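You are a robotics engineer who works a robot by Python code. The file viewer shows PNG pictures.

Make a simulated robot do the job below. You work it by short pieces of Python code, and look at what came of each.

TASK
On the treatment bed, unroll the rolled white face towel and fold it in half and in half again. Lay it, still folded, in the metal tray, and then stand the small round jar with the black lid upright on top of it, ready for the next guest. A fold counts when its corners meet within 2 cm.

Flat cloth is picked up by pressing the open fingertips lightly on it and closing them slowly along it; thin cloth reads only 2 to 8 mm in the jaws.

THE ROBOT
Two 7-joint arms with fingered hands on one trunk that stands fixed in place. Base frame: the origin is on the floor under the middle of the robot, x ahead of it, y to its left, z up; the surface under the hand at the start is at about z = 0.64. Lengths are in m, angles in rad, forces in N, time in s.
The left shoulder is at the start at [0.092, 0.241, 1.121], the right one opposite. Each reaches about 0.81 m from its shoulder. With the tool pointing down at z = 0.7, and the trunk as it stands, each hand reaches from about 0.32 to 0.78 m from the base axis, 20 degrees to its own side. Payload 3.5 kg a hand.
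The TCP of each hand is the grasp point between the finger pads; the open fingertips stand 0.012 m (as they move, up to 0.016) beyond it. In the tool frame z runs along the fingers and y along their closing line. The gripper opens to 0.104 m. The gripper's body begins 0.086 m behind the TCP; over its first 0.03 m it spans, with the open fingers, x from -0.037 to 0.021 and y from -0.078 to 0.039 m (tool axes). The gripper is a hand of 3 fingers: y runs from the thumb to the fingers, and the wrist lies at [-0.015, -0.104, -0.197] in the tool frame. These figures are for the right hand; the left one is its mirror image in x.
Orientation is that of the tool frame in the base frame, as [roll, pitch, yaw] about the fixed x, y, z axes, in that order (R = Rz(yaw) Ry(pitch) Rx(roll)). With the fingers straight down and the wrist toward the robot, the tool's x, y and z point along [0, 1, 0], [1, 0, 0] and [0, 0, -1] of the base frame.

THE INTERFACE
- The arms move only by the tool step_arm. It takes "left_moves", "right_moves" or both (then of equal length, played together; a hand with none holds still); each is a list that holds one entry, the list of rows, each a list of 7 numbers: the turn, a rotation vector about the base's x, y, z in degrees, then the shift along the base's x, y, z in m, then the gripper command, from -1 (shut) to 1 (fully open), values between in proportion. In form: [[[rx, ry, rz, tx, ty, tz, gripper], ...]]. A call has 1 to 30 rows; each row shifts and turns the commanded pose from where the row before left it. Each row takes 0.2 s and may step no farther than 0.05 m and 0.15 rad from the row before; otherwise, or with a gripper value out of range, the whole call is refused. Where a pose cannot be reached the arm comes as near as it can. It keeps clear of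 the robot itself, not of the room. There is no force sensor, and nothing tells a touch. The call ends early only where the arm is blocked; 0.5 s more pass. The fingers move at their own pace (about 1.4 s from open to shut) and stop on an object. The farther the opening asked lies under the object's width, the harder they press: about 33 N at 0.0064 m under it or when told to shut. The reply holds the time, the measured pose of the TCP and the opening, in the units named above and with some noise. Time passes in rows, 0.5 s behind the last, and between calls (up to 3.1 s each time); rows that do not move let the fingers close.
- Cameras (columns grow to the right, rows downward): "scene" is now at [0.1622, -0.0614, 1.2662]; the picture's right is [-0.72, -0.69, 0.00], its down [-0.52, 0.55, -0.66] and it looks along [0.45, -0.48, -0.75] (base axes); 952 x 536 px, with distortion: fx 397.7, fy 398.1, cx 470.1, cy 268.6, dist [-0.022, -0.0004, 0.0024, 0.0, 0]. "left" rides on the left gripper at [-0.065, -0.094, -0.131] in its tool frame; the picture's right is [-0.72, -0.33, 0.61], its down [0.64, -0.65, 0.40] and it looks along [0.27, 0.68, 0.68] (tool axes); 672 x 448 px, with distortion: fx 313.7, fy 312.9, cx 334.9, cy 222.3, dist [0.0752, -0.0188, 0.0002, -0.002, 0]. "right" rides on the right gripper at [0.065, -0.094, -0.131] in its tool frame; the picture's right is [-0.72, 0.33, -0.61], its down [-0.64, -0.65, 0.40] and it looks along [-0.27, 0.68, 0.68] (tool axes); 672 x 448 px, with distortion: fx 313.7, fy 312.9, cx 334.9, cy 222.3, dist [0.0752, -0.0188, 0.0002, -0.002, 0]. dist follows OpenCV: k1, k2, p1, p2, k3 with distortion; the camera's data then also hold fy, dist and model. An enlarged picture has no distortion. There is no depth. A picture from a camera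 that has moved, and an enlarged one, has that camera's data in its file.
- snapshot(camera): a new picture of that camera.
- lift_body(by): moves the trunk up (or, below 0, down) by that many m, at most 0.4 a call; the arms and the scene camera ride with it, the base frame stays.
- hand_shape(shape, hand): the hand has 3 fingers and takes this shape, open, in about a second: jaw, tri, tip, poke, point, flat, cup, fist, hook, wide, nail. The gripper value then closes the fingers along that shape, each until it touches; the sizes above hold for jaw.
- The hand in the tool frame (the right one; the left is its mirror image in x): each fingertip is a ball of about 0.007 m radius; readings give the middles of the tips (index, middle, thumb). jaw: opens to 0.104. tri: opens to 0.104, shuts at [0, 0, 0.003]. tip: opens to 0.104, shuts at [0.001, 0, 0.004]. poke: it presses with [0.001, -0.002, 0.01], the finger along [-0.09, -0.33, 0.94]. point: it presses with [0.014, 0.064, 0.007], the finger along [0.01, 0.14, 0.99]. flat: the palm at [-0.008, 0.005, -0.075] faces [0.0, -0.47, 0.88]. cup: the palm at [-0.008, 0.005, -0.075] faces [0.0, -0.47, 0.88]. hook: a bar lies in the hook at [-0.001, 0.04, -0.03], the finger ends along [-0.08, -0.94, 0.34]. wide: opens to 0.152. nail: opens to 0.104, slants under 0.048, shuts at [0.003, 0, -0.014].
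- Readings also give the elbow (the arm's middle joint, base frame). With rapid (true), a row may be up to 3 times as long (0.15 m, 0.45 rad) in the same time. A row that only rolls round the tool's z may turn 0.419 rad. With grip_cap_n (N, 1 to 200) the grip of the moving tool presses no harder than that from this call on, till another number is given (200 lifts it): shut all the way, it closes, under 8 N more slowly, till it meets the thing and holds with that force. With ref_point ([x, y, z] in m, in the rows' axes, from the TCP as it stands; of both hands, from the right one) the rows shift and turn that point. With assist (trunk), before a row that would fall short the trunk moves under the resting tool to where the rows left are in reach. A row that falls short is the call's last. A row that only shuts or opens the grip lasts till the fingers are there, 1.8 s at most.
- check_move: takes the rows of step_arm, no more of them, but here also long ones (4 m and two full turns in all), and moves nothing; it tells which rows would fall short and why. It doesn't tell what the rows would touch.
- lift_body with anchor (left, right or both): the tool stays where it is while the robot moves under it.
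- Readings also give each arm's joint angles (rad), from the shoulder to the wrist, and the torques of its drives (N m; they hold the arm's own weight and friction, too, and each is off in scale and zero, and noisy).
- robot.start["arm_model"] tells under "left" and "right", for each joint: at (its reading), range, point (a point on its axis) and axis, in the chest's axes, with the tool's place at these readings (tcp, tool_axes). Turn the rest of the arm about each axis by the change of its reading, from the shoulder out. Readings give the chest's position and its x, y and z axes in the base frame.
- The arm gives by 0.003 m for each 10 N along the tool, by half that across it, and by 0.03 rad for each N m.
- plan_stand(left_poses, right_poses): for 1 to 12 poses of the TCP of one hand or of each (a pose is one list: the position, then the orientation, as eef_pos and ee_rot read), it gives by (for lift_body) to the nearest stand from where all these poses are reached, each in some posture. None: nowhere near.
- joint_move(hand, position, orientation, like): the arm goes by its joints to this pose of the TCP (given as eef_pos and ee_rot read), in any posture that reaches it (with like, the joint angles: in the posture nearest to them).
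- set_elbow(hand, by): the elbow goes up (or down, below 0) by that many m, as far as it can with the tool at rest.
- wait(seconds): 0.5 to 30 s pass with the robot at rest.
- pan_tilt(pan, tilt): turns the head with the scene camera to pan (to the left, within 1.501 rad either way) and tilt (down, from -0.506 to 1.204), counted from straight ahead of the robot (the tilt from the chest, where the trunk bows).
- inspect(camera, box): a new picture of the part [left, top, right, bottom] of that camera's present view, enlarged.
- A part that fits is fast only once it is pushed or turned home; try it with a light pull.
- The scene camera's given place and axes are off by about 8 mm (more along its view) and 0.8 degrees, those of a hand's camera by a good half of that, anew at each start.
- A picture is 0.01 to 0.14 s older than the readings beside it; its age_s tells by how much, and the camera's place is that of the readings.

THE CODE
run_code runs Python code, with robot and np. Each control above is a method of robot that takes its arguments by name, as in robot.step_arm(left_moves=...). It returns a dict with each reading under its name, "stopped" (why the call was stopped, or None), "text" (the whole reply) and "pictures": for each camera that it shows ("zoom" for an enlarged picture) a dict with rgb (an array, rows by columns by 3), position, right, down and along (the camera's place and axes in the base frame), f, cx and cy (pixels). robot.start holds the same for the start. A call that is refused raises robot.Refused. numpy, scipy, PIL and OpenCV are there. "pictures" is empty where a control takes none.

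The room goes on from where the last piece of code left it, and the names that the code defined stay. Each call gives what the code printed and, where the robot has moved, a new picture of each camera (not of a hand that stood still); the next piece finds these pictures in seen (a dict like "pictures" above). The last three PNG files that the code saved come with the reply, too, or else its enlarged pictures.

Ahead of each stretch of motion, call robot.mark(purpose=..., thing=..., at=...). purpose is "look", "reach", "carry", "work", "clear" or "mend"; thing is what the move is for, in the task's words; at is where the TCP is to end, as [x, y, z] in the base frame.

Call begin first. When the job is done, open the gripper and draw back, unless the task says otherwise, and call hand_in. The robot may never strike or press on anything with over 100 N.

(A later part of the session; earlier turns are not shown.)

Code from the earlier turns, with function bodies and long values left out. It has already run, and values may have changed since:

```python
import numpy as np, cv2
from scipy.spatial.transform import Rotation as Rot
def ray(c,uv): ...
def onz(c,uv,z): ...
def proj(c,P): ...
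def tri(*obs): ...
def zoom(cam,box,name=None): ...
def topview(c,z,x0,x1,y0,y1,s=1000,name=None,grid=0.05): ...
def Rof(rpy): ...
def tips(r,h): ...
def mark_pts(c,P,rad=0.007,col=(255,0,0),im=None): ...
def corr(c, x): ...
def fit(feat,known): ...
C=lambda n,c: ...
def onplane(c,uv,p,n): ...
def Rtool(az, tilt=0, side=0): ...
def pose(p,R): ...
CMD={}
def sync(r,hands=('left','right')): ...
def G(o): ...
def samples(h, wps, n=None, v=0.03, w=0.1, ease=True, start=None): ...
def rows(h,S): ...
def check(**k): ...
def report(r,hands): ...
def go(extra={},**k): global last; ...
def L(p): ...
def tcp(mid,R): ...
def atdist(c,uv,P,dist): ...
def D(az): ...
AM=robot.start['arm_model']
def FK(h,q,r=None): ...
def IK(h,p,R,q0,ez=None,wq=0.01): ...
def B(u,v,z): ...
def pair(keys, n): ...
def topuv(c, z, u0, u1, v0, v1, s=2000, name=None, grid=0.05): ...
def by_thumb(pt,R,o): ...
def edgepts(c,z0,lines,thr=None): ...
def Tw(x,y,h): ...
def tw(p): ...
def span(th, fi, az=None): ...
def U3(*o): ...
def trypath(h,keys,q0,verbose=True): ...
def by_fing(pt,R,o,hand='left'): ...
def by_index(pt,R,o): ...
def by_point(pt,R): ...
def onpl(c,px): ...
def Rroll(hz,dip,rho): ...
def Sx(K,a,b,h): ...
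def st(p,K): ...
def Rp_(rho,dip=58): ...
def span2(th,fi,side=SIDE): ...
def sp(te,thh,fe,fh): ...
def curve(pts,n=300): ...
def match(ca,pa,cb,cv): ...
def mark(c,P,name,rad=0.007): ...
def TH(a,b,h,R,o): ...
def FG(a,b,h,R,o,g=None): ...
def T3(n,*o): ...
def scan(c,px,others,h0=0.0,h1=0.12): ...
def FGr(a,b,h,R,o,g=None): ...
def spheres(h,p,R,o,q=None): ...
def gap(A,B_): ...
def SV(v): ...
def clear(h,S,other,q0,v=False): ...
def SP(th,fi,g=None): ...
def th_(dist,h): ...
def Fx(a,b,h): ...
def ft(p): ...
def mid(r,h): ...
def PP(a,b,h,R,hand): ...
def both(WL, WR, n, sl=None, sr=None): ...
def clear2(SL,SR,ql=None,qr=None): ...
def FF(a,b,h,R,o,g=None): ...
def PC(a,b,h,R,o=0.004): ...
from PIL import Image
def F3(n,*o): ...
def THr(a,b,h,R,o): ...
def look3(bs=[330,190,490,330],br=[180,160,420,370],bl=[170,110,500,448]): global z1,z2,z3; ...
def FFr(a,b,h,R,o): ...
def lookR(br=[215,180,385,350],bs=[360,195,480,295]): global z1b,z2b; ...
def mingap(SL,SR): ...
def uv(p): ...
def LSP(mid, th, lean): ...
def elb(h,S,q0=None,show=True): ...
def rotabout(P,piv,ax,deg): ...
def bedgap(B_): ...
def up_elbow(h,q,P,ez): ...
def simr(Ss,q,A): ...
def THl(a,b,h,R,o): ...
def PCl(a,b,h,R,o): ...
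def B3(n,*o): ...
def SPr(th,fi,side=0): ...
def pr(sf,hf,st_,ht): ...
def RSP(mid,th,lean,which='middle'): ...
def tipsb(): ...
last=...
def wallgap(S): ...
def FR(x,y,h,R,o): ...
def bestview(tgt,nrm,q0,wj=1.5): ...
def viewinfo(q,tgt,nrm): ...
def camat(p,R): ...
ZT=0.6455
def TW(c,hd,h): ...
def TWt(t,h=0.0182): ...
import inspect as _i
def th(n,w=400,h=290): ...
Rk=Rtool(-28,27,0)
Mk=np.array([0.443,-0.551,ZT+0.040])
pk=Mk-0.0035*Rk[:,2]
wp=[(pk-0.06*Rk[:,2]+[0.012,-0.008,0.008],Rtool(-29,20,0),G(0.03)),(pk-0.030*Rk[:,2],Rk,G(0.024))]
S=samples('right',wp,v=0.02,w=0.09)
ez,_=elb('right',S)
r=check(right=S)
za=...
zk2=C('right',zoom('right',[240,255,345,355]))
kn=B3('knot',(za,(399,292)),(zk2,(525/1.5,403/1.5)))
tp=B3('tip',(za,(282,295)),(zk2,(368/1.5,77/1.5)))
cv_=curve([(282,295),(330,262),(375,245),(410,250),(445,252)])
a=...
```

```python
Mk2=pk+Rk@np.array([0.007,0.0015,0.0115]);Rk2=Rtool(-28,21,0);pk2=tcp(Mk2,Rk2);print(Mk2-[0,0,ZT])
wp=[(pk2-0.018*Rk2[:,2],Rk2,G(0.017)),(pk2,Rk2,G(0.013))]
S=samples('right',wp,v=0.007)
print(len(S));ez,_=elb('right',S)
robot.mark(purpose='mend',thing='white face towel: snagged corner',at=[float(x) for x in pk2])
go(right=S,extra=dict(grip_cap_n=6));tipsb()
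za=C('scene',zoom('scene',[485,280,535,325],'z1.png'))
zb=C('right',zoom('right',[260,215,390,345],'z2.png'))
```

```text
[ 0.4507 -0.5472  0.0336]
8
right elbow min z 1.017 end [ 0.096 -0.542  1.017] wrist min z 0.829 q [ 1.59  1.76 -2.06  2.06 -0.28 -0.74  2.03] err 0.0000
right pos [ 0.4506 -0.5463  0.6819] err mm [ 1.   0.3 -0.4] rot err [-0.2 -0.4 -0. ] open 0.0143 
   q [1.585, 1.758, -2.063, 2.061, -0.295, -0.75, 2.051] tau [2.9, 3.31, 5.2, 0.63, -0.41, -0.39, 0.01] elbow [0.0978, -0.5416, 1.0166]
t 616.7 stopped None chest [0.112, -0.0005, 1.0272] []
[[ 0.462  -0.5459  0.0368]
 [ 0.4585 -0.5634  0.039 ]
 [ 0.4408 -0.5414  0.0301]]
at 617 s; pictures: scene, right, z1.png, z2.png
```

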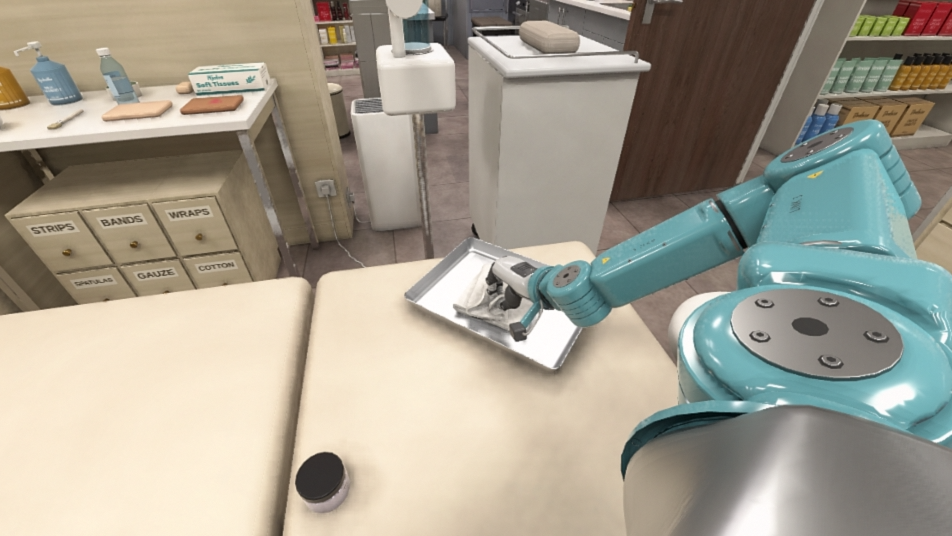

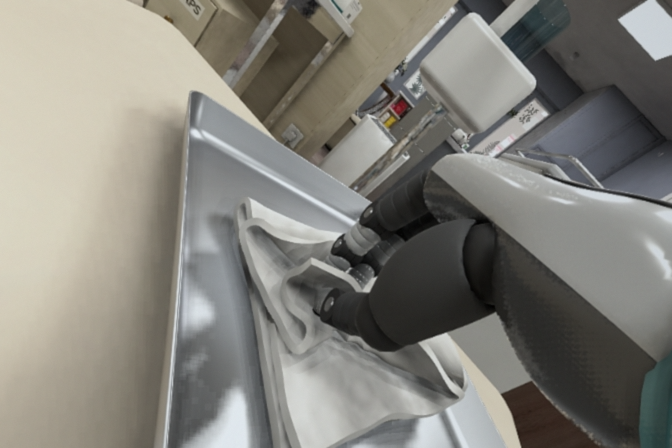

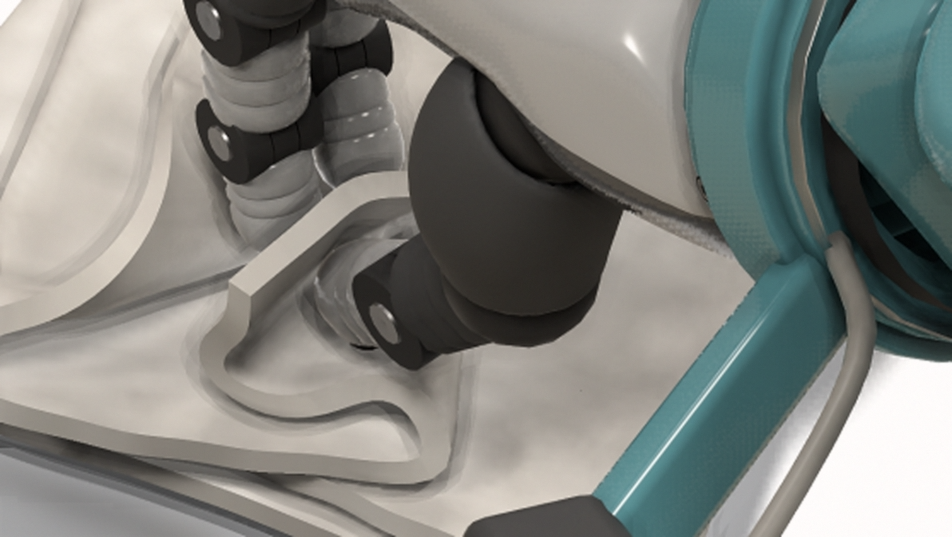

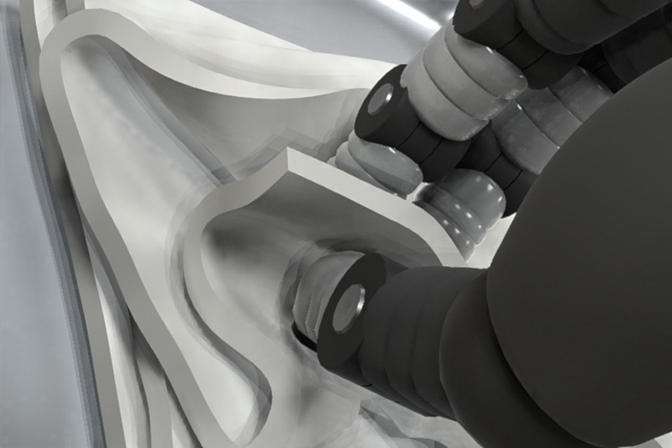

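```python
S=samples('right',[(pk2+[0,0,0.001],Rk2,-1.0)],n=4,ease=False);S+=[S[-1]]*3
S+=samples('right',[(pk2+[-0.008,0.003,0.040],Rk2,-1.0)],n=5,start=S[-1])
robot.mark(purpose='mend',thing='white face towel: lift it by the snagged corner',at=[float(x) for x in S[-1][0]])
go(right=S,extra=dict(grip_cap_n=8));tipsb();print(last['right_fingertips'])
za=C('scene',zoom('scene',[455,245,565,340],'z1.png'))
zb=C('right',zoom('right',[240,215,400,375],'z2.png'))
```

```text
right pos [ 0.4418 -0.5441  0.7217] err mm [ 0.2 -0.5 -0.6] rot err [-0.3 -0.3 -0.1] open 0.0035 
   q [1.604, 1.874, -1.962, 2.169, -0.136, -0.728, 1.861] tau [1.44, 2.6, 5.39, 0.69, -0.53, -0.2, 0.09] elbow [0.0659, -0.536, 1.03]
t 619.8 stopped None chest [0.1119, -0.0005, 1.0276] []
[[ 0.4516 -0.5423  0.0752]
 [ 0.443  -0.5575  0.0763]
 [ 0.4365 -0.5416  0.0712]]
[[0.0062, 0.0069, 0.0038], [-0.0112, 0.0069, 0.0026], [-0.0003, -0.0073, 0.0025]]
at 620 s; pictures: scene, right, z1.png, z2.png
```

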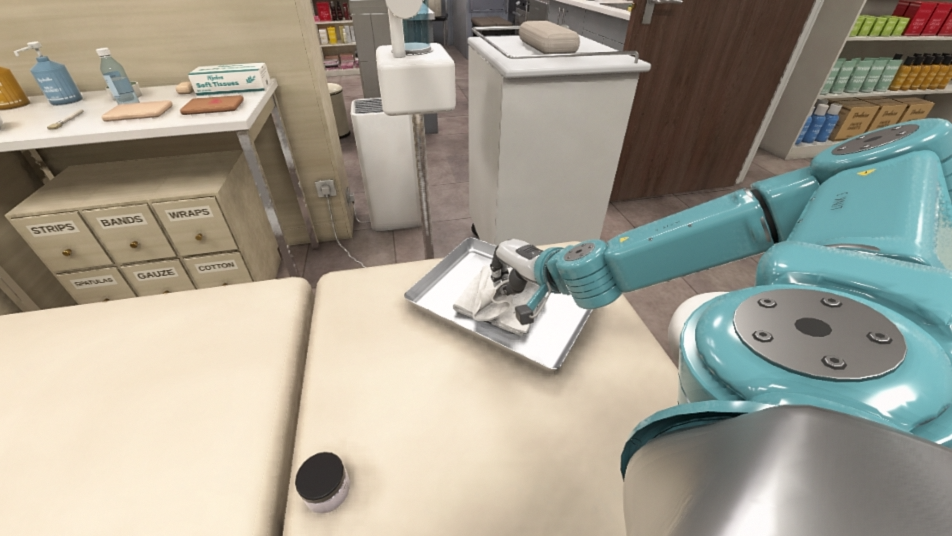

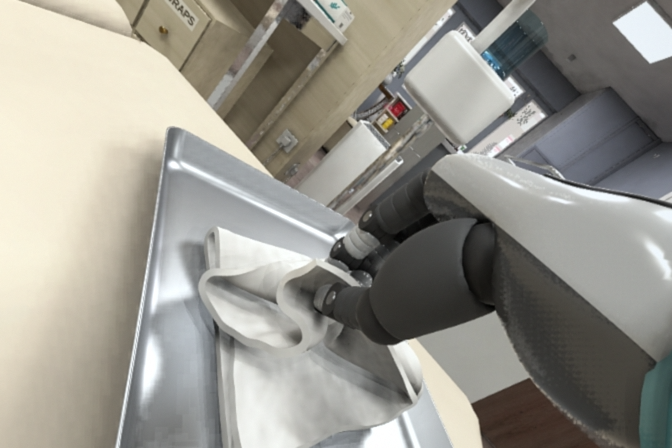

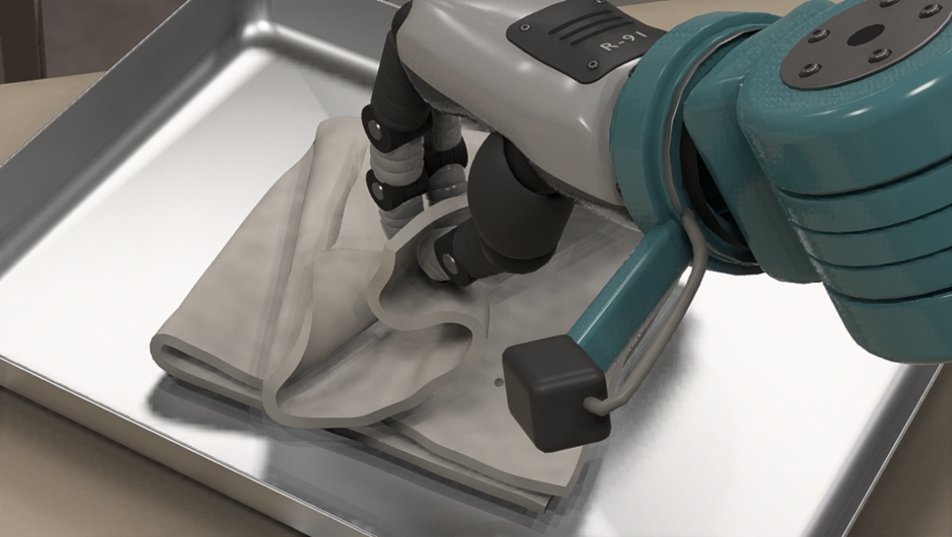

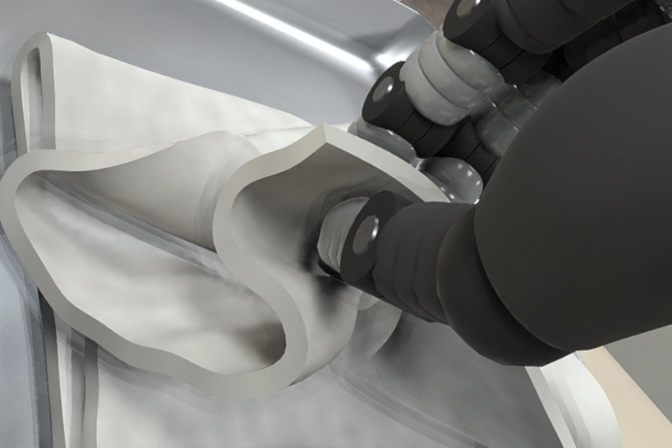

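```python
wp=[(np.array([0.447,-0.55,0.88]),Rtool(-26,28,8),-1),(np.array([0.462,-0.535,1.05]),Rtool(-20,35,20),-1),(np.array([0.52,-0.36,1.095]),Rtool(-5,33,33),-1),(np.array([0.565,-0.05,1.085]),Rtool(12,25,42),-1)]
S=samples('right',wp,v=0.032,w=0.10)
print(len(S));ez,qe=elb('right',S)
r=check(right=S[:30]);print(mingap([CMD['left']]*len(S),S))
print(CMD['left'][0],CMD['left'][1],last['left_joint angles'],AM['right']['range'])
```

```text
33
right elbow min z 1.031 end [ 0.264 -0.427  1.22 ] wrist min z 0.872 q [-0.19  2.41  0.77  2.07  0.87 -0.12  2.09] err 0.0000
every row is in reach
right fingertips at the last pose, as now bent (base frame): [[0.568, -0.068, 1.091], [0.575, -0.08, 1.081], [0.558, -0.076, 1.082]]
gap 0.214 jar 0.268
0.21433670228521326
[0.5412 0.1297 0.8387] [[ 0.7848  0.5959  0.1701]
 [ 0.6142 -0.7112 -0.3421]
 [-0.0829  0.373  -0.9241]] [1.168, 1.012, -0.852, 2.136, 1.302, -0.794, 0.098] [[-1.15192, 2.96706], [-0.40143, 2.56563], [-2.56563, 2.56563], [0.03491, 2.51327], [-2.86234, 2.86234], [-2.00713, 2.00713], [-3.00197, 3.00197]]
at 620 s; pictures: scene
```

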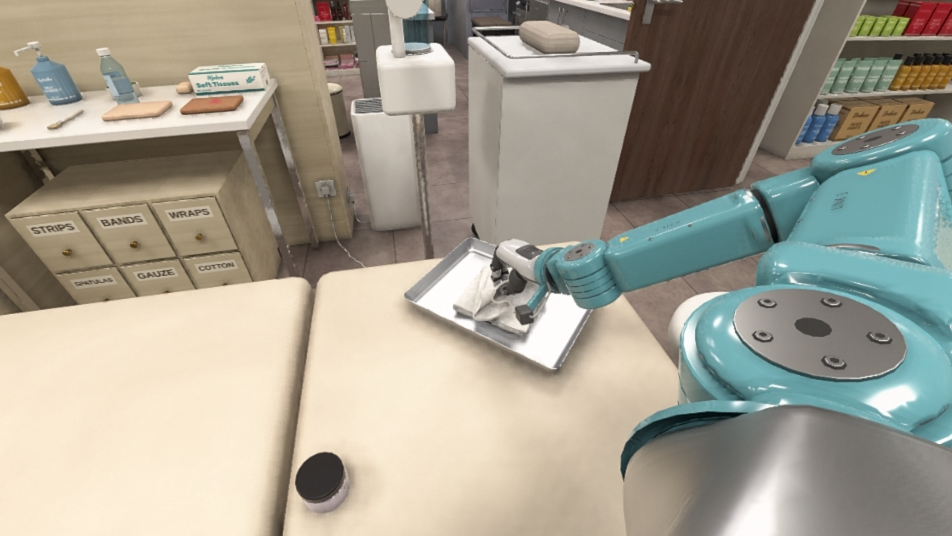

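```python
wp=[(np.array([0.450,-0.555,0.88]),Rtool(-26,20,6),-1),(np.array([0.475,-0.545,1.075]),Rtool(-20,20,16),-1)]
S=samples('right',wp,v=0.028,w=0.10)
print(len(S));ez,qe=elb('right',S)
r=check(right=S)
if 'every row' in r['text'] and ez>0.8:
    robot.mark(purpose='mend',thing='white face towel: take it back to the bed',at=[0.565,-0.05,1.085])
    go(right=S)
    za=C('scene',zoom('scene',[380,20,660,380],'z1.png'))
```

```text
16
right elbow min z 1.032 end [ 0.035 -0.503  1.139] wrist min z 0.875 q [ 1.16  2.14 -0.58  1.81  2.03 -0.77  0.3 ] err 0.0000
every row is in reach
right fingertips at the last pose, as now bent (base frame): [[0.484, -0.541, 1.075], [0.48, -0.557, 1.072], [0.47, -0.542, 1.071]]
right pos [ 0.4754 -0.5445  1.0749] err mm [ 0.4  0.5 -0.1] rot err [ 0.  0. -0.] open 0.0035 
   q [0.716, 2.569, -0.723, 1.808, 0.028, 0.452, 2.587] tau [1.67, 9.61, 4.88, -4.4, 0.44, -0.47, 0.1] elbow [0.058, -0.4208, 1.2541]
t 623.7 stopped None chest [0.1122, -0.0005, 1.0268] []
at 625 s; pictures: scene, right, z1.png
```

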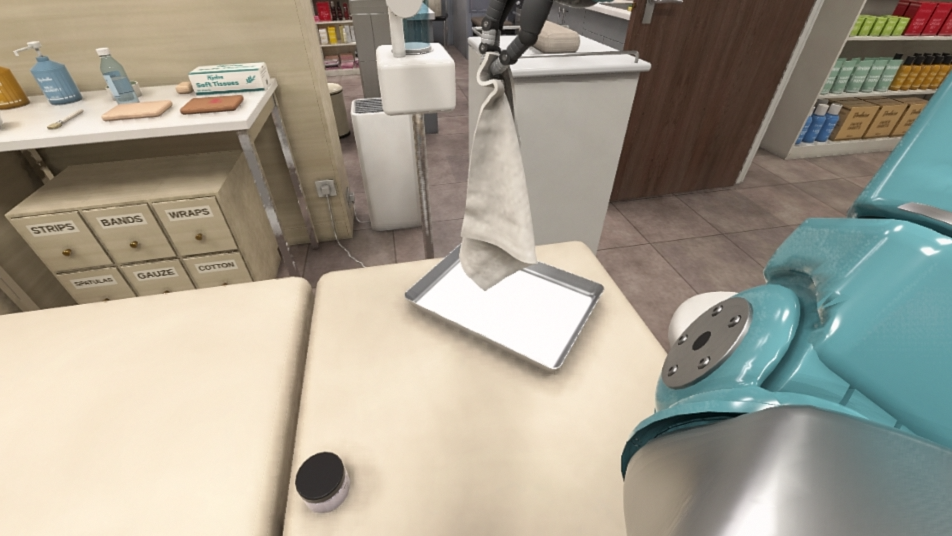

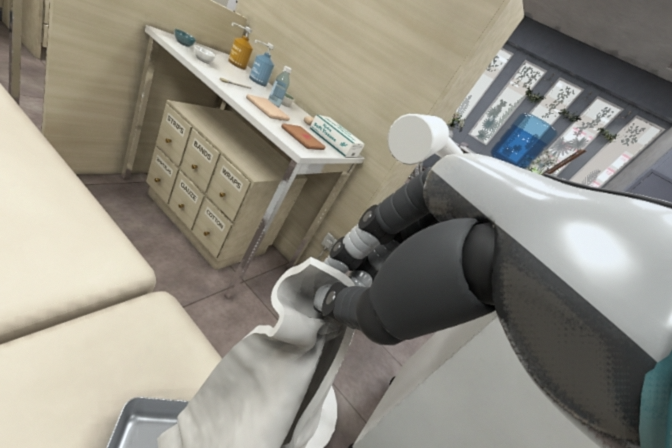

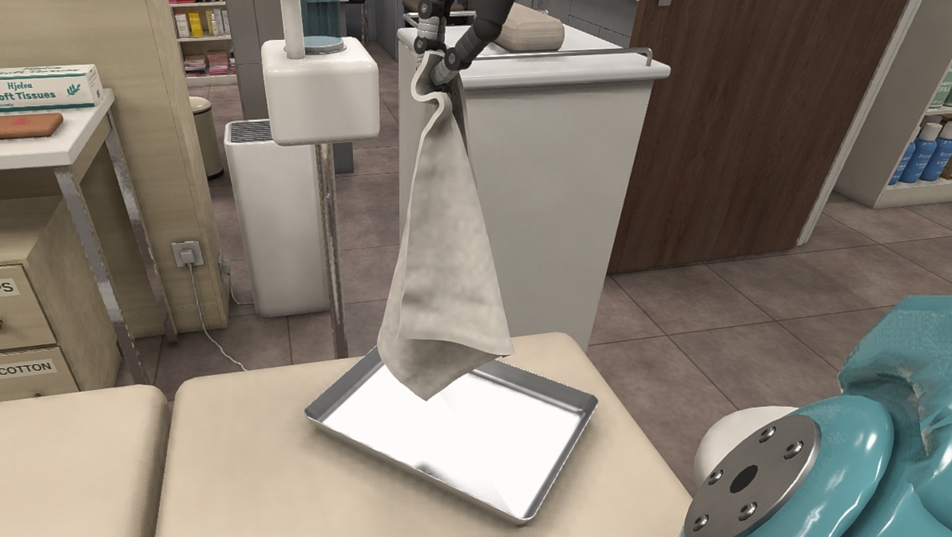

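```python
wp=[(np.array([0.54,-0.34,1.08]),Rtool(-5,20,30),-1),(np.array([0.585,-0.035,1.06]),Rtool(15,18,42),-1)]
S=samples('right',wp,v=0.03,w=0.10)
print(len(S));ez,qe=elb('right',S)
q=np.array(last['right_joint angles'])
for s1 in S[::3]+[S[-1]]:
    q,e_,el=IK('right',s1[0],s1[1],q);print(np.round(q,2),np.round(el,2))
r=check(right=S);mg=mingap([CMD['left']]*len(S),S)
```

```text
22
right elbow min z 1.232 end [ 0.286 -0.392  1.232] wrist min z 1.157 q [-0.23  2.56  0.69  1.92  0.06  0.07  2.99] err 0.0003
[ 0.73  2.56 -0.71  1.81 -0.02  0.45  2.63] [ 0.06 -0.42  1.25]
[ 0.71  2.54 -0.61  1.87  0.02  0.44  2.66] [ 0.06 -0.42  1.25]
[ 0.65  2.5  -0.44  1.95  0.08  0.4   2.69] [ 0.08 -0.43  1.25]
[ 0.54  2.45 -0.23  2.01  0.14  0.33  2.72] [ 0.11 -0.44  1.25]
[0.36 2.45 0.02 2.04 0.21 0.25 2.75] [ 0.15 -0.43  1.25]
[0.12 2.47 0.3  2.02 0.27 0.17 2.76] [ 0.2  -0.42  1.25]
[-0.12  2.53  0.57  1.96  0.3   0.1   2.75] [ 0.26 -0.4   1.24]
[-0.23  2.56  0.69  1.92  0.06  0.07  2.99] [ 0.29 -0.39  1.23]
[-0.23  2.56  0.69  1.92  0.06  0.07  2.99] [ 0.29 -0.39  1.23]
every row is in reach
right fingertips at the last pose, as now bent (base frame): [[0.589, -0.026, 1.063], [0.596, -0.038, 1.053], [0.579, -0.035, 1.056]]
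gap 0.188 jar 0.277
at 629 s; pictures: scene
```

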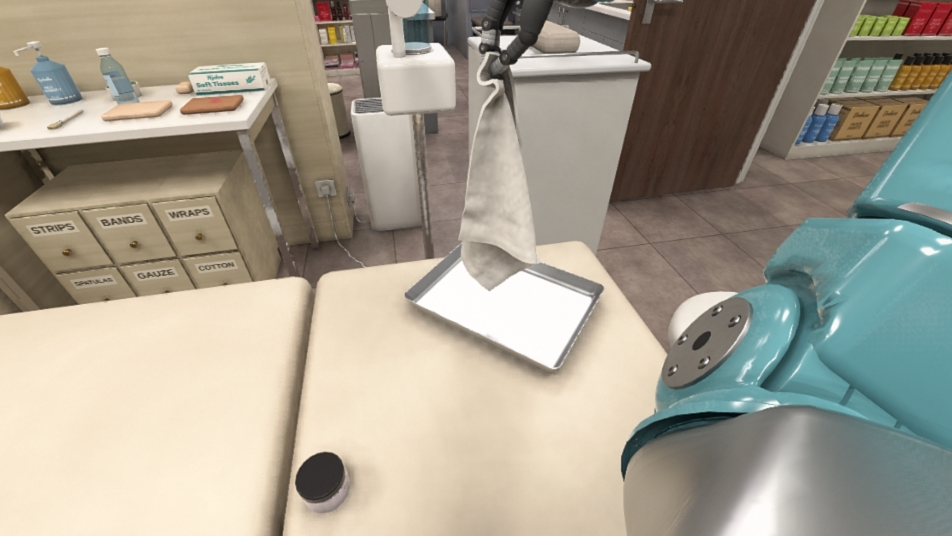

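```python
q0=np.array(last['right_joint angles'])
pe=np.array([0.60,-0.03,1.075]);Re=Rtool(15,25,42)
for ez_ in (1.15,1.08,1.02,0.97):
    qs=np.array([0.3,1.8,0.5,1.9,1.8,-0.7,0.8])
    for _ in range(3): qs,e_,el=IK('right',pe,Re,qs,ez=ez_)
    P=np.array([FK('right',q0+(qs-q0)*t)[0] for t in np.linspace(0,1,11)])
    print(ez_,np.round(qs,2),round(e_,4),np.round(el,2));print(np.round(P[::2],3).tolist())
```

```text
1.15 [-0.62  2.36  1.22  1.9   1.42 -0.32  1.31] 0.0 [ 0.33 -0.43  1.15]
[[0.475, -0.545, 1.075], [0.579, -0.421, 1.09], [0.636, -0.29, 1.083], [0.65, -0.173, 1.072], [0.634, -0.085, 1.067], [0.6, -0.03, 1.075]]
1.08 [-1.01  2.33  1.71  1.9   1.35 -0.6   1.19] 0.0 [ 0.35 -0.44  1.08]
[[0.475, -0.545, 1.075], [0.599, -0.396, 1.085], [0.655, -0.238, 1.068], [0.657, -0.115, 1.056], [0.632, -0.045, 1.06], [0.6, -0.03, 1.075]]
1.02 [-1.14  2.35  1.89  1.9   1.31 -0.7   1.15] 0.0 [ 0.36 -0.44  1.06]
[[0.475, -0.545, 1.075], [0.606, -0.387, 1.084], [0.661, -0.218, 1.063], [0.657, -0.091, 1.051], [0.629, -0.029, 1.059], [0.6, -0.03, 1.075]]
0.97 [-1.14  2.35  1.89  1.9   1.31 -0.7   1.15] 0.0001 [ 0.36 -0.44  1.06]
[[0.475, -0.545, 1.075], [0.606, -0.387, 1.084], [0.66, -0.218, 1.063], [0.657, -0.091, 1.051], [0.629, -0.029, 1.059], [0.6, -0.03, 1.075]]
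at 629 s; pictures: none, as the robot has not moved
```

```python
def postures(h,p,R,n=30,seed=0):
    rng=np.random.default_rng(seed);lo,hi=np.array(AM[h]['range']).T;out=[]
    for i in range(n):
        q=lo+(hi-lo)*rng.uniform(0.1,0.9,7)
        for _ in range(2): q,e_,el=IK(h,p,R,q)
        if e_<0.001 and Rot.from_matrix(FK(h,q)[1]@R.T).magnitude()<0.01: out.append((np.minimum(q-lo,hi-q).min(),q,el))
    out.sort(key=lambda a:-a[0]);return out
for nm,p,R in [('hang',pe,Re),('hang low',np.array([0.60,-0.03,0.99]),Rtool(15,25,42)),('pull',np.array([0.56,-0.10,0.93]),Rtool(5,15,65)),('lay',B(0.05,0.27,0.93),Rtool(46,10,30)),('mid',B(0.22,0.27,0.78),Rtool(46,0,25)),('end',B(0.06,0.27,0.67),Rtool(46,35,20))]:
    print(nm,np.round(p,3))
    for m,q,el in postures('right',p,R,16)[:5]: print('  ',round(m,2),np.round(q,2),np.round(el,2))
```

```text
hang [ 0.6   -0.03   1.075]
   0.61 [ 1.43  0.32 -0.39  1.9   1.01 -1.36  0.82] [ 0.4  -0.33  0.92]
   0.61 [ 1.92  0.77 -1.15  1.9  -1.85  0.76 -2.02] [ 0.37 -0.43  1.04]
   0.61 [ 2.22  0.81 -1.54  1.9  -1.78  0.54 -1.93] [ 0.35 -0.44  1.1 ]
   0.61 [ 1.69  0.65 -0.83  1.9  -1.94  0.98 -2.11] [ 0.38 -0.41  0.99]
   0.61 [ 1.65  0.62 -0.77  1.9  -1.96  1.02 -2.14] [ 0.39 -0.4   0.98]
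hang low [ 0.6  -0.03  0.99]
   0.52 [ 1.18  0.37 -0.41  1.99  0.94 -1.22  0.75] [ 0.37 -0.34  0.86]
   0.52 [ 1.47  0.7  -0.87  1.99  1.06 -0.84  1.03] [ 0.36 -0.42  0.94]
   0.52 [ 1.87  0.84 -1.38  1.99  1.05 -0.55  1.29] [ 0.35 -0.45  1.02]
   0.52 [ 1.99  0.85 -1.53  1.99  1.01 -0.47  1.38] [ 0.35 -0.45  1.04]
   0.52 [ 1.6   0.77 -1.04  1.99 -2.08  0.73 -2.03] [ 0.36 -0.43  0.97]
pull [ 0.56 -0.1   0.93]
   0.4 [ 0.72  0.18  0.08  2.12  1.11 -1.34  0.63] [ 0.27 -0.3   0.76]
   0.4 [ 0.72  0.23  0.05  2.12  1.13 -1.29  0.65] [ 0.27 -0.31  0.76]
   0.39 [ 1.1   1.04 -0.8   2.12  1.32 -0.4   1.05] [ 0.27 -0.49  0.91]
   0.39 [ 1.54  1.15 -1.34  2.12  1.18 -0.17  1.33] [ 0.27 -0.51  0.98]
   0.39 [ 0.97  0.96 -0.63  2.12 -1.82  0.51 -2.15] [ 0.26 -0.48  0.89]
lay [ 0.634 -0.149  0.93 ]
   0.43 [ 1.44  0.46 -0.42  1.27  1.53 -1.58 -0.12] [ 0.39 -0.37  0.92]
   0.24 [ 1.38  0.29 -0.14  1.27  1.28 -1.77 -0.15] [ 0.4  -0.32  0.91]
   0.15 [-0.9   2.41  1.14  1.27 -0.4   0.93  2.6 ] [ 0.36 -0.42  1.09]
   0.11 [-0.8   2.46  0.95  1.27 -0.21  0.9   2.48] [ 0.36 -0.41  1.11]
   0.04 [ 2.32 -0.36  2.16  1.27 -1.25 -1.79 -1.41] [ 0.4  -0.16  1.13]
mid [ 0.752 -0.026  0.78 ]
end [ 0.641 -0.141  0.67 ]
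   1.11 [ 1.26  0.72 -1.4   1.15 -0.21  0.61  1.52] [ 0.33 -0.42  0.88]
   1.11 [ 1.25  0.72 -1.38  1.15 -0.23  0.62  1.53] [ 0.33 -0.42  0.88]
   0.76 [ 0.81  0.36 -0.25  1.15  1.69 -1.05 -1.11] [ 0.29 -0.34  0.78]
   0.66 [ 0.79  0.26 -0.08  1.15 -1.62  1.15  2.04] [ 0.29 -0.32  0.77]
   0.5 [ 0.8   0.1   0.19  1.15  1.27 -1.33 -1.14] [ 0.3  -0.28  0.77]
at 629 s; pictures: none, as the robot has not moved
```

```python
pe=np.array([0.60,-0.03,1.06]);Re=Rtool(15,25,42)
for ez_ in (1.04,0.99,0.95):
    qs=np.array([1.6,0.6,-0.8,1.9,1.05,-1.0,1.0])
    for _ in range(3): qs,e_,el=IK('right',pe,Re,qs,ez=ez_)
    print(ez_,np.round(qs,2),round(e_,4),np.round(el,2))
    for t in np.linspace(0,1,9):
        p_,R_,pts=FK('right',q0+(qs-q0)*t);print('   ',np.round(p_,3),np.round(R_[:,2],2),np.round(R_[:,1],2),np.round(pts[3],2))
```

```text
1.04 [ 1.93  0.79 -1.22  1.92  1.26 -0.71  1.15] 0.0 [ 0.36 -0.44  1.04]
    [ 0.475 -0.545  1.075] [ 0.4   0.15 -0.9 ] [ 0.88 -0.32  0.34] [ 0.06 -0.42  1.25]
    [ 0.502 -0.552  1.064] [ 0.59  0.27 -0.76] [ 0.79 -0.39  0.48] [ 0.05 -0.47  1.2 ]
    [ 0.538 -0.545  1.049] [ 0.7   0.36 -0.61] [ 0.7  -0.47  0.53] [ 0.06 -0.51  1.14]
    [ 0.581 -0.515  1.034] [ 0.75  0.44 -0.49] [ 0.66 -0.53  0.52] [ 0.09 -0.53  1.08]
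    [ 0.625 -0.457  1.024] [ 0.73  0.54 -0.43] [ 0.68 -0.55  0.48] [ 0.13 -0.54  1.04]
    [ 0.661 -0.369  1.025] [ 0.65  0.64 -0.41] [ 0.76 -0.49  0.44] [ 0.19 -0.54  1.01]
    [ 0.674 -0.259  1.037] [ 0.51  0.74 -0.44] [ 0.85 -0.33  0.42] [ 0.25 -0.52  1.  ]
    [ 0.654 -0.14   1.052] [ 0.32  0.78 -0.53] [ 0.9  -0.08  0.42] [ 0.31 -0.48  1.01]
    [ 0.6  -0.03  1.06] [ 0.13  0.73 -0.67] [0.88 0.23 0.42] [ 0.36 -0.44  1.04]
0.99 [ 1.69  0.69 -0.9   1.92  1.2  -0.91  1.05] 0.0 [ 0.38 -0.42  0.99]
    [ 0.475 -0.545  1.075] [ 0.4   0.15 -0.9 ] [ 0.88 -0.32  0.34] [ 0.06 -0.42  1.25]
    [ 0.513 -0.546  1.065] [ 0.59  0.25 -0.77] [ 0.79 -0.36  0.49] [ 0.05 -0.47  1.2 ]
    [ 0.553 -0.537  1.053] [ 0.71  0.33 -0.62] [ 0.7  -0.44  0.56] [ 0.07 -0.51  1.14]
    [ 0.596 -0.508  1.038] [ 0.76  0.4  -0.52] [ 0.65 -0.51  0.56] [ 0.1  -0.54  1.08]
    [ 0.639 -0.453  1.026] [ 0.75  0.48 -0.46] [ 0.67 -0.54  0.52] [ 0.15 -0.54  1.03]
    [ 0.672 -0.369  1.022] [ 0.67  0.58 -0.46] [ 0.74 -0.49  0.46] [ 0.2  -0.53  1.  ]
    [ 0.682 -0.261  1.029] [ 0.54  0.69 -0.49] [ 0.84 -0.35  0.43] [ 0.27 -0.51  0.98]
    [ 0.66  -0.142  1.044] [ 0.34  0.75 -0.56] [ 0.9  -0.1   0.42] [ 0.33 -0.47  0.98]
    [ 0.6  -0.03  1.06] [ 0.13  0.73 -0.67] [0.88 0.23 0.42] [ 0.38 -0.42  0.99]
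0.95 [ 1.53  0.56 -0.67  1.92  1.12 -1.09  0.96] 0.0 [ 0.39 -0.39  0.95]
    [ 0.475 -0.545  1.075] [ 0.4   0.15 -0.9 ] [ 0.88 -0.32  0.34] [ 0.06 -0.42  1.25]
    [ 0.521 -0.542  1.065] [ 0.59  0.24 -0.77] [ 0.79 -0.34  0.51] [ 0.06 -0.48  1.2 ]
    [ 0.566 -0.53   1.054] [ 0.71  0.31 -0.63] [ 0.7  -0.41  0.59] [ 0.08 -0.52  1.14]
    [ 0.611 -0.501  1.04 ] [ 0.77  0.36 -0.53] [ 0.64 -0.49  0.59] [ 0.11 -0.54  1.08]
    [ 0.652 -0.446  1.026] [ 0.76  0.43 -0.48] [ 0.65 -0.53  0.55] [ 0.16 -0.54  1.02]
    [ 0.682 -0.364  1.018] [ 0.69  0.54 -0.49] [ 0.72 -0.49  0.48] [ 0.22 -0.53  0.98]
    [ 0.689 -0.258  1.022] [ 0.55  0.65 -0.52] [ 0.83 -0.36  0.43] [ 0.28 -0.5   0.95]
    [ 0.663 -0.14   1.038] [ 0.35  0.73 -0.59] [ 0.91 -0.11  0.41] [ 0.34 -0.45  0.94]
    [ 0.6  -0.03  1.06] [ 0.13  0.73 -0.67] [0.88 0.23 0.42] [ 0.39 -0.39  0.95]
at 629 s; pictures: none, as the robot has not moved
```

```python
sc=C('scene',robot.snapshot(camera='scene')['pictures']['scene'])
print([np.round(onz(sc,(487,290),z),3).tolist() for z in (0.68,0.70,0.72,0.74)])
pe=np.array([0.60,-0.03,1.095]);Re=Rtool(15,25,42)
qs=np.array([1.6,0.6,-0.8,1.9,1.05,-1.0,1.0])
for _ in range(3): qs,e_,el=IK('right',pe,Re,qs,ez=0.99)
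print(np.round(qs,2),[np.round(FK('right',q0+(qs-q0)*t)[0],3).tolist() for t in np.linspace(0,1,7)])
robot.mark(purpose='mend',thing='white face towel: take it back to the bed',at=[float(x) for x in pe])
last=robot.joint_move(hand='right',position=[float(x) for x in pe],orientation=[float(x) for x in Rot.from_matrix(Re).as_euler('xyz')],like=[float(x) for x in qs])
print(last['text'][:900])
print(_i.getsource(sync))
CMD['right']=(pe,Re,-1.0)
last=robot.pan_tilt(pan=0.05,tilt=0.68)
za=C('scene',zoom('scene',[330,20,690,440],'z1.png'))
r=robot.snapshot(camera='left');Image.fromarray(r['pictures']['left']['rgb']).save('z2.png')
```

```text
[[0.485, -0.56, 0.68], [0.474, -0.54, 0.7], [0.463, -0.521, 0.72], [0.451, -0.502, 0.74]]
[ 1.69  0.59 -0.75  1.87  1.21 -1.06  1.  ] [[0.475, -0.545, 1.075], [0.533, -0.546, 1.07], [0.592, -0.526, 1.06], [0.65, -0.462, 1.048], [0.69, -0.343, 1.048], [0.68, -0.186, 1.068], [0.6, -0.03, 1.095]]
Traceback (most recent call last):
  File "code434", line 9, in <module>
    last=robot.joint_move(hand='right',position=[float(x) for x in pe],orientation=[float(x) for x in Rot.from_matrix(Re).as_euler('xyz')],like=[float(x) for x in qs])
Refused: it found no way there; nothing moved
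at 633 s; pictures: scene
```

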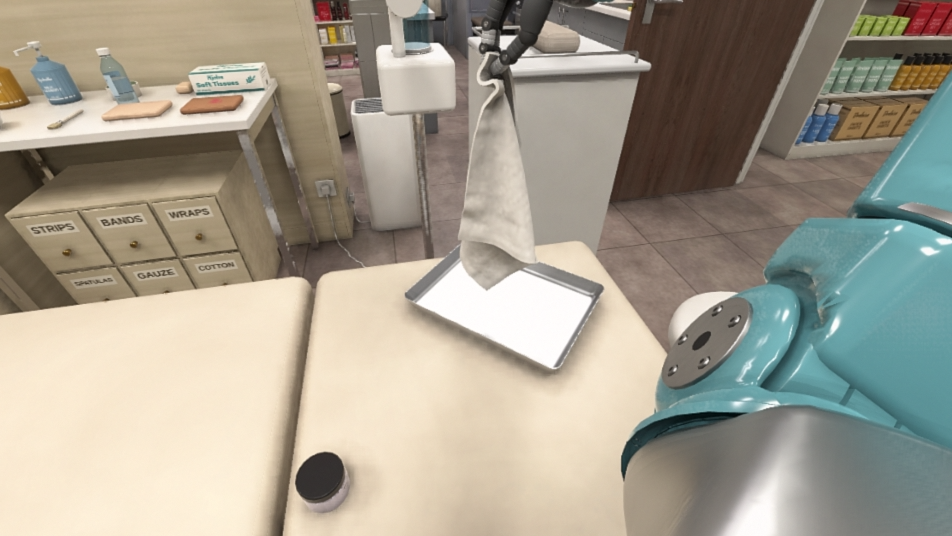

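```python
def jm(h,p,R,q):
    global last
    try:
        r=robot.joint_move(hand=h,position=[float(x) for x in p],orientation=[float(x) for x in Rot.from_matrix(R).as_euler('xyz')],like=[float(x) for x in q])
    except robot.Refused as e:
        print('refused',e);return False
    last=r;CMD[h]=(np.array(p),R,CMD[h][2]);print(r['stopped'],r[h+'_eef_pos'],r[h+'_joint angles'],r[h+'_opening']);return True
pm=np.array([0.63,-0.31,1.10]);Rm=Rtool(-10,28,28)
qs=np.array([1.5,1.0,-0.7,1.7,1.0,-0.8,1.2])
for _ in range(3): qs,e_,el=IK('right',pm,Rm,qs,ez=1.03)
print(np.round(qs,2),el,[np.round(FK('right',q0+(qs-q0)*t)[0],3).tolist() for t in np.linspace(0,1,7)])
robot.mark(purpose='mend',thing='white face towel: take it back to the bed',at=[float(x) for x in pe])
ok=jm('right',pm,Rm,qs)
```

```text
[ 1.81  1.2  -0.85  1.89  1.23 -1.09  0.92] [ 0.2615 -0.5144  1.03  ] [[0.475, -0.545, 1.075], [0.512, -0.565, 1.098], [0.545, -0.58, 1.108], [0.581, -0.569, 1.101], [0.619, -0.517, 1.09], [0.642, -0.424, 1.089], [0.63, -0.31, 1.1]]
refused it found no way there; nothing moved
at 633 s; pictures: scene
```

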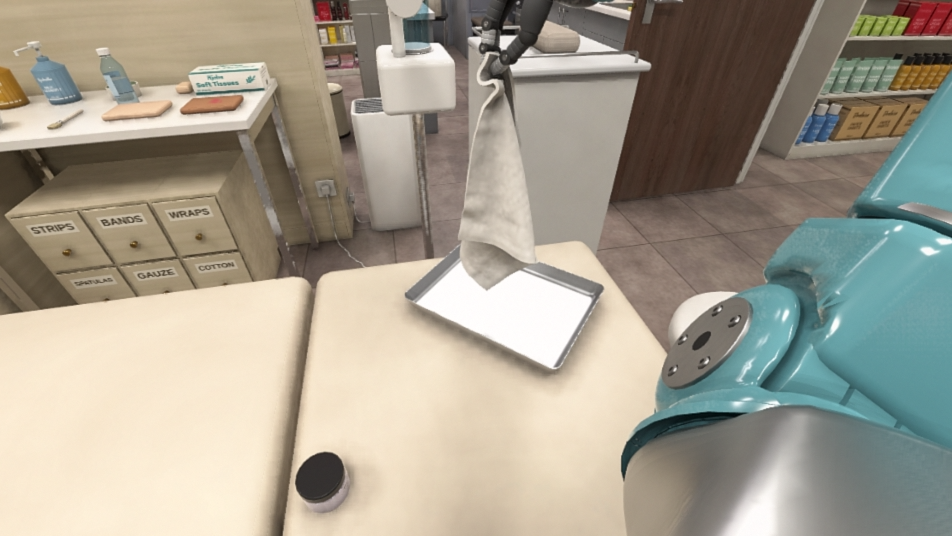

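```python
def azts(R):
    y=R[:,1];az=np.degrees(np.arctan2(y[1],y[0]));ti=np.degrees(np.arcsin(y[2]));R0=Rtool(az,ti,0);return np.round([az,ti,np.degrees(np.arctan2(R[:,2]@R0[:,0],R[:,2]@R0[:,2]))],1)
for q6 in (0.0,-0.25):
    qq=q0.copy();qq[5]=q6;p_,R_,pts=FK('right',qq);print(q6,np.round(p_,3),azts(R_))
for p_,a in [((0.52,-0.52,1.09),(-25,45,25)),((0.52,-0.52,1.085),(-25,55,30)),((0.52,-0.52,1.085),(-15,55,20)),((0.50,-0.53,1.08),(-20,62,16))]:
    S=samples('right',[(np.array(p_),Rtool(*a),-1)],v=0.03,w=0.1);print(p_,a,end=' ');ez,qe=elb('right',S)
```

```text
0.0 [ 0.496 -0.623  1.133] [-35.5  39.3  12.8]
-0.25 [ 0.491 -0.662  1.173] [-45.7  50.2  14. ]
(0.52, -0.52, 1.09) (-25, 45, 25) right elbow min z 1.158 end [ 0.025 -0.489  1.158] wrist min z 1.138 q [ 1.09  2.25 -0.79  2.05 -0.08 -0.06  2.42] err 0.0000
(0.52, -0.52, 1.085) (-25, 55, 30) right elbow min z 1.067 end [ 0.019 -0.519  1.067] wrist min z 1.093 q [ 1.59  2.07 -1.15  2.06 -0.21 -0.06  2.26] err 0.0000
(0.52, -0.52, 1.085) (-15, 55, 20) right elbow min z 1.077 end [ 0.021 -0.518  1.077] wrist min z 1.103 q [ 1.52  2.07 -1.08  2.02 -0.2   0.02  2.2 ] err 0.0000
(0.5, -0.53, 1.08) (-20, 62, 16) right elbow min z 1.057 end [-0.003 -0.51   1.057] wrist min z 1.075 q [ 1.69  2.14 -1.27  2.18 -0.44 -0.22  2.29] err 0.0000
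at 633 s; pictures: none, as the robot has not moved
```

```python
S=samples('right',[(np.array([0.525,-0.53,1.085]),Rtool(-36,56,20),-1)],v=0.03,w=0.11);ez,qe=elb('right',S)
r=check(right=S)
if 'every row' in r['text']:
    robot.mark(purpose='mend',thing='white face towel: take it back to the bed',at=[float(x) for x in pe])
    go(right=S)
```

```text
right elbow min z 1.178 end [ 0.041 -0.483  1.178] wrist min z 1.099 q [ 0.95  2.28 -0.77  2.25 -0.22 -0.63  2.49] err 0.0000
every row is in reach
right fingertips at the last pose, as now bent (base frame): [[0.534, -0.527, 1.09], [0.527, -0.543, 1.087], [0.524, -0.528, 1.078]]
right pos [ 0.5254 -0.5288  1.0849] err mm [ 0.4  1.2 -0.1] rot err [-0.  -0.3  0.1] open 0.0041 
   q [1.021, 2.232, -0.791, 2.25, -0.173, -0.621, 2.398] tau [2.55, 7.69, 5.75, -2.79, -0.52, -0.56, 0.07] elbow [0.0389, -0.4907, 1.1622]
t 635.1 stopped None chest [0.1123, -0.0006, 1.0268] []
at 635 s; pictures: scene, right
```

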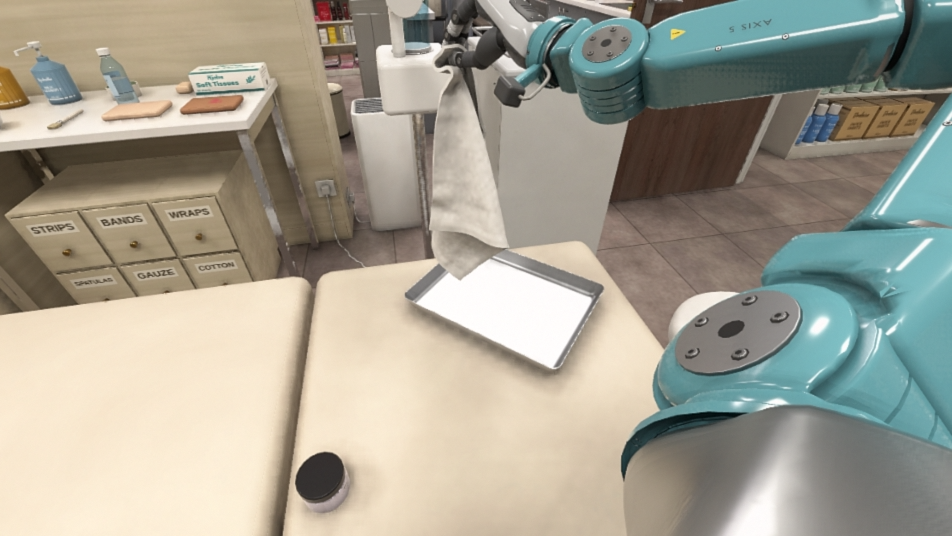

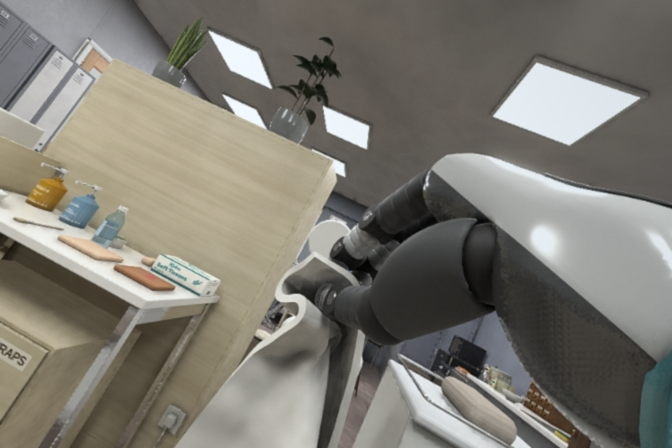

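```python
last=robot.set_elbow(hand='right',by=-0.19);print(last['stopped'],last['right_joint angles'],last['right_elbow'] if 'right_elbow' in last else last['text'][:600])
pe=np.array([0.60,-0.03,1.075])
wp=[(np.array([0.60,-0.33,1.085]),Rtool(-16,40,30),-1),(pe,Re,-1)]
S=samples('right',wp,v=0.032,w=0.11);print(len(S));ez,qe=elb('right',S)
r=check(right=S);mg=mingap([CMD['left']]*len(S),S)
if 'every row' in r['text'] and ez>0.8 and qe[1]<1.2 and qe[5]<-0.3:
    robot.mark(purpose='mend',thing='white face towel: take it back to the bed',at=[float(x) for x in pe])
    go(right=S)
    last=robot.pan_tilt(pan=0.05,tilt=0.68)
    za=C('scene',zoom('scene',[330,20,690,440],'z1.png'))
    r=robot.snapshot(camera='left');Image.fromarray(r['pictures']['left']['rgb']).save('z2.png')
```

```text
None [2.41, 1.934, -1.651, 2.251, 0.478, -0.763, 1.22] [0.0622, -0.5318, 0.982]
21
right elbow min z 0.980 end [ 0.343 -0.441  1.106] wrist min z 1.101 q [ 2.29  0.82 -1.62  1.91  1.38 -0.5   1.23] err 0.0000
every row is in reach
right fingertips at the last pose, as now bent (base frame): [[0.604, -0.021, 1.079], [0.612, -0.033, 1.069], [0.595, -0.03, 1.071]]
gap 0.197 jar 0.277
right pos [ 0.5999 -0.0295  1.0746] err mm [-0.1  0.5 -0.4] rot err [ 0.2 -0.2  0.1] open 0.0041 
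   q [2.288, 0.815, -1.648, 1.902, 1.367, -0.464, 1.243] tau [11.69, -2.04, 7.0, -1.49, -0.23, 0.88, 0.09] elbow [0.3391, -0.4397, 1.113]
t 646.5 stopped None chest [0.1101, -0.0003, 1.0317] []
at 649 s; pictures: scene, right, z1.png, z2.png
```

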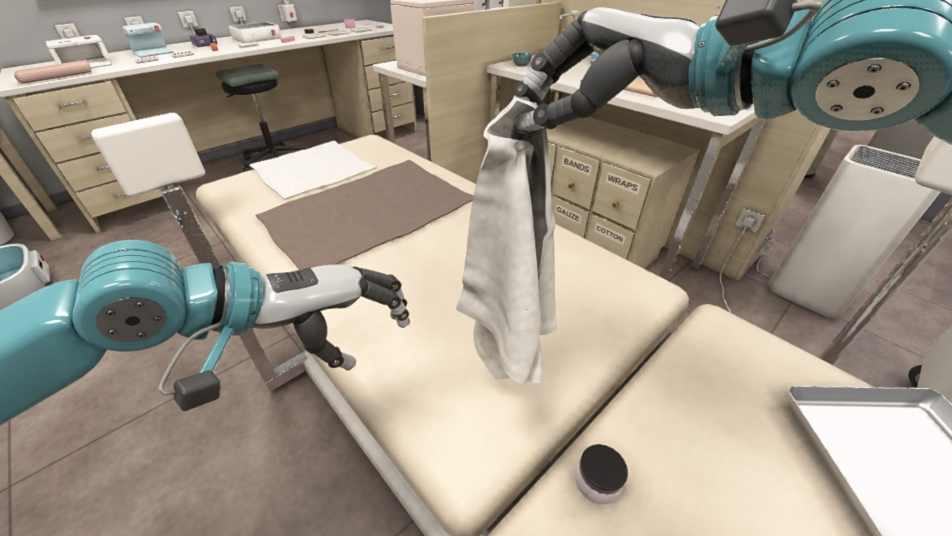

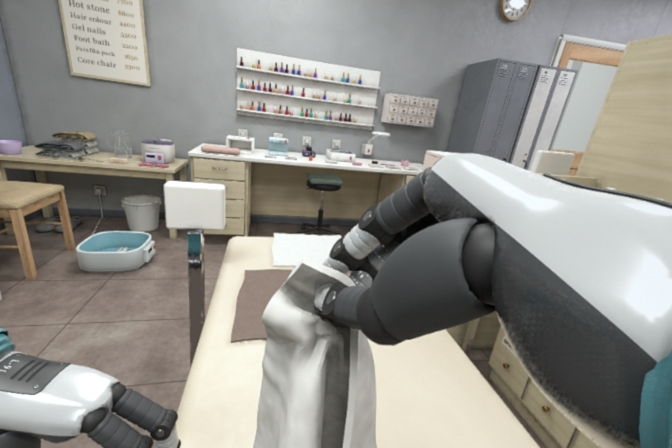

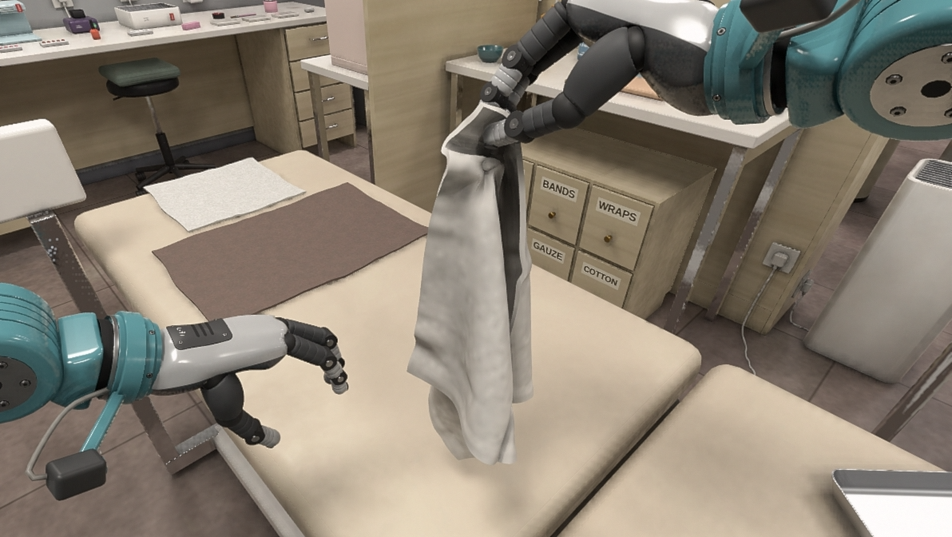

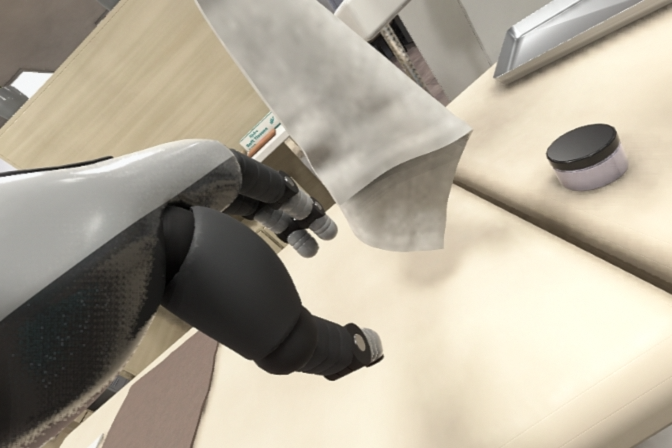

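```python
za=C('scene',zoom('scene',[420,250,580,400],'z1.png'))
zb=C('left',zoom('left',[240,60,500,270],'z2.png'))
zc=C('scene',zoom('scene',[470,85,580,175],'z3.png'))
```

```text
at 649 s; pictures: z1.png, z2.png, z3.png
```

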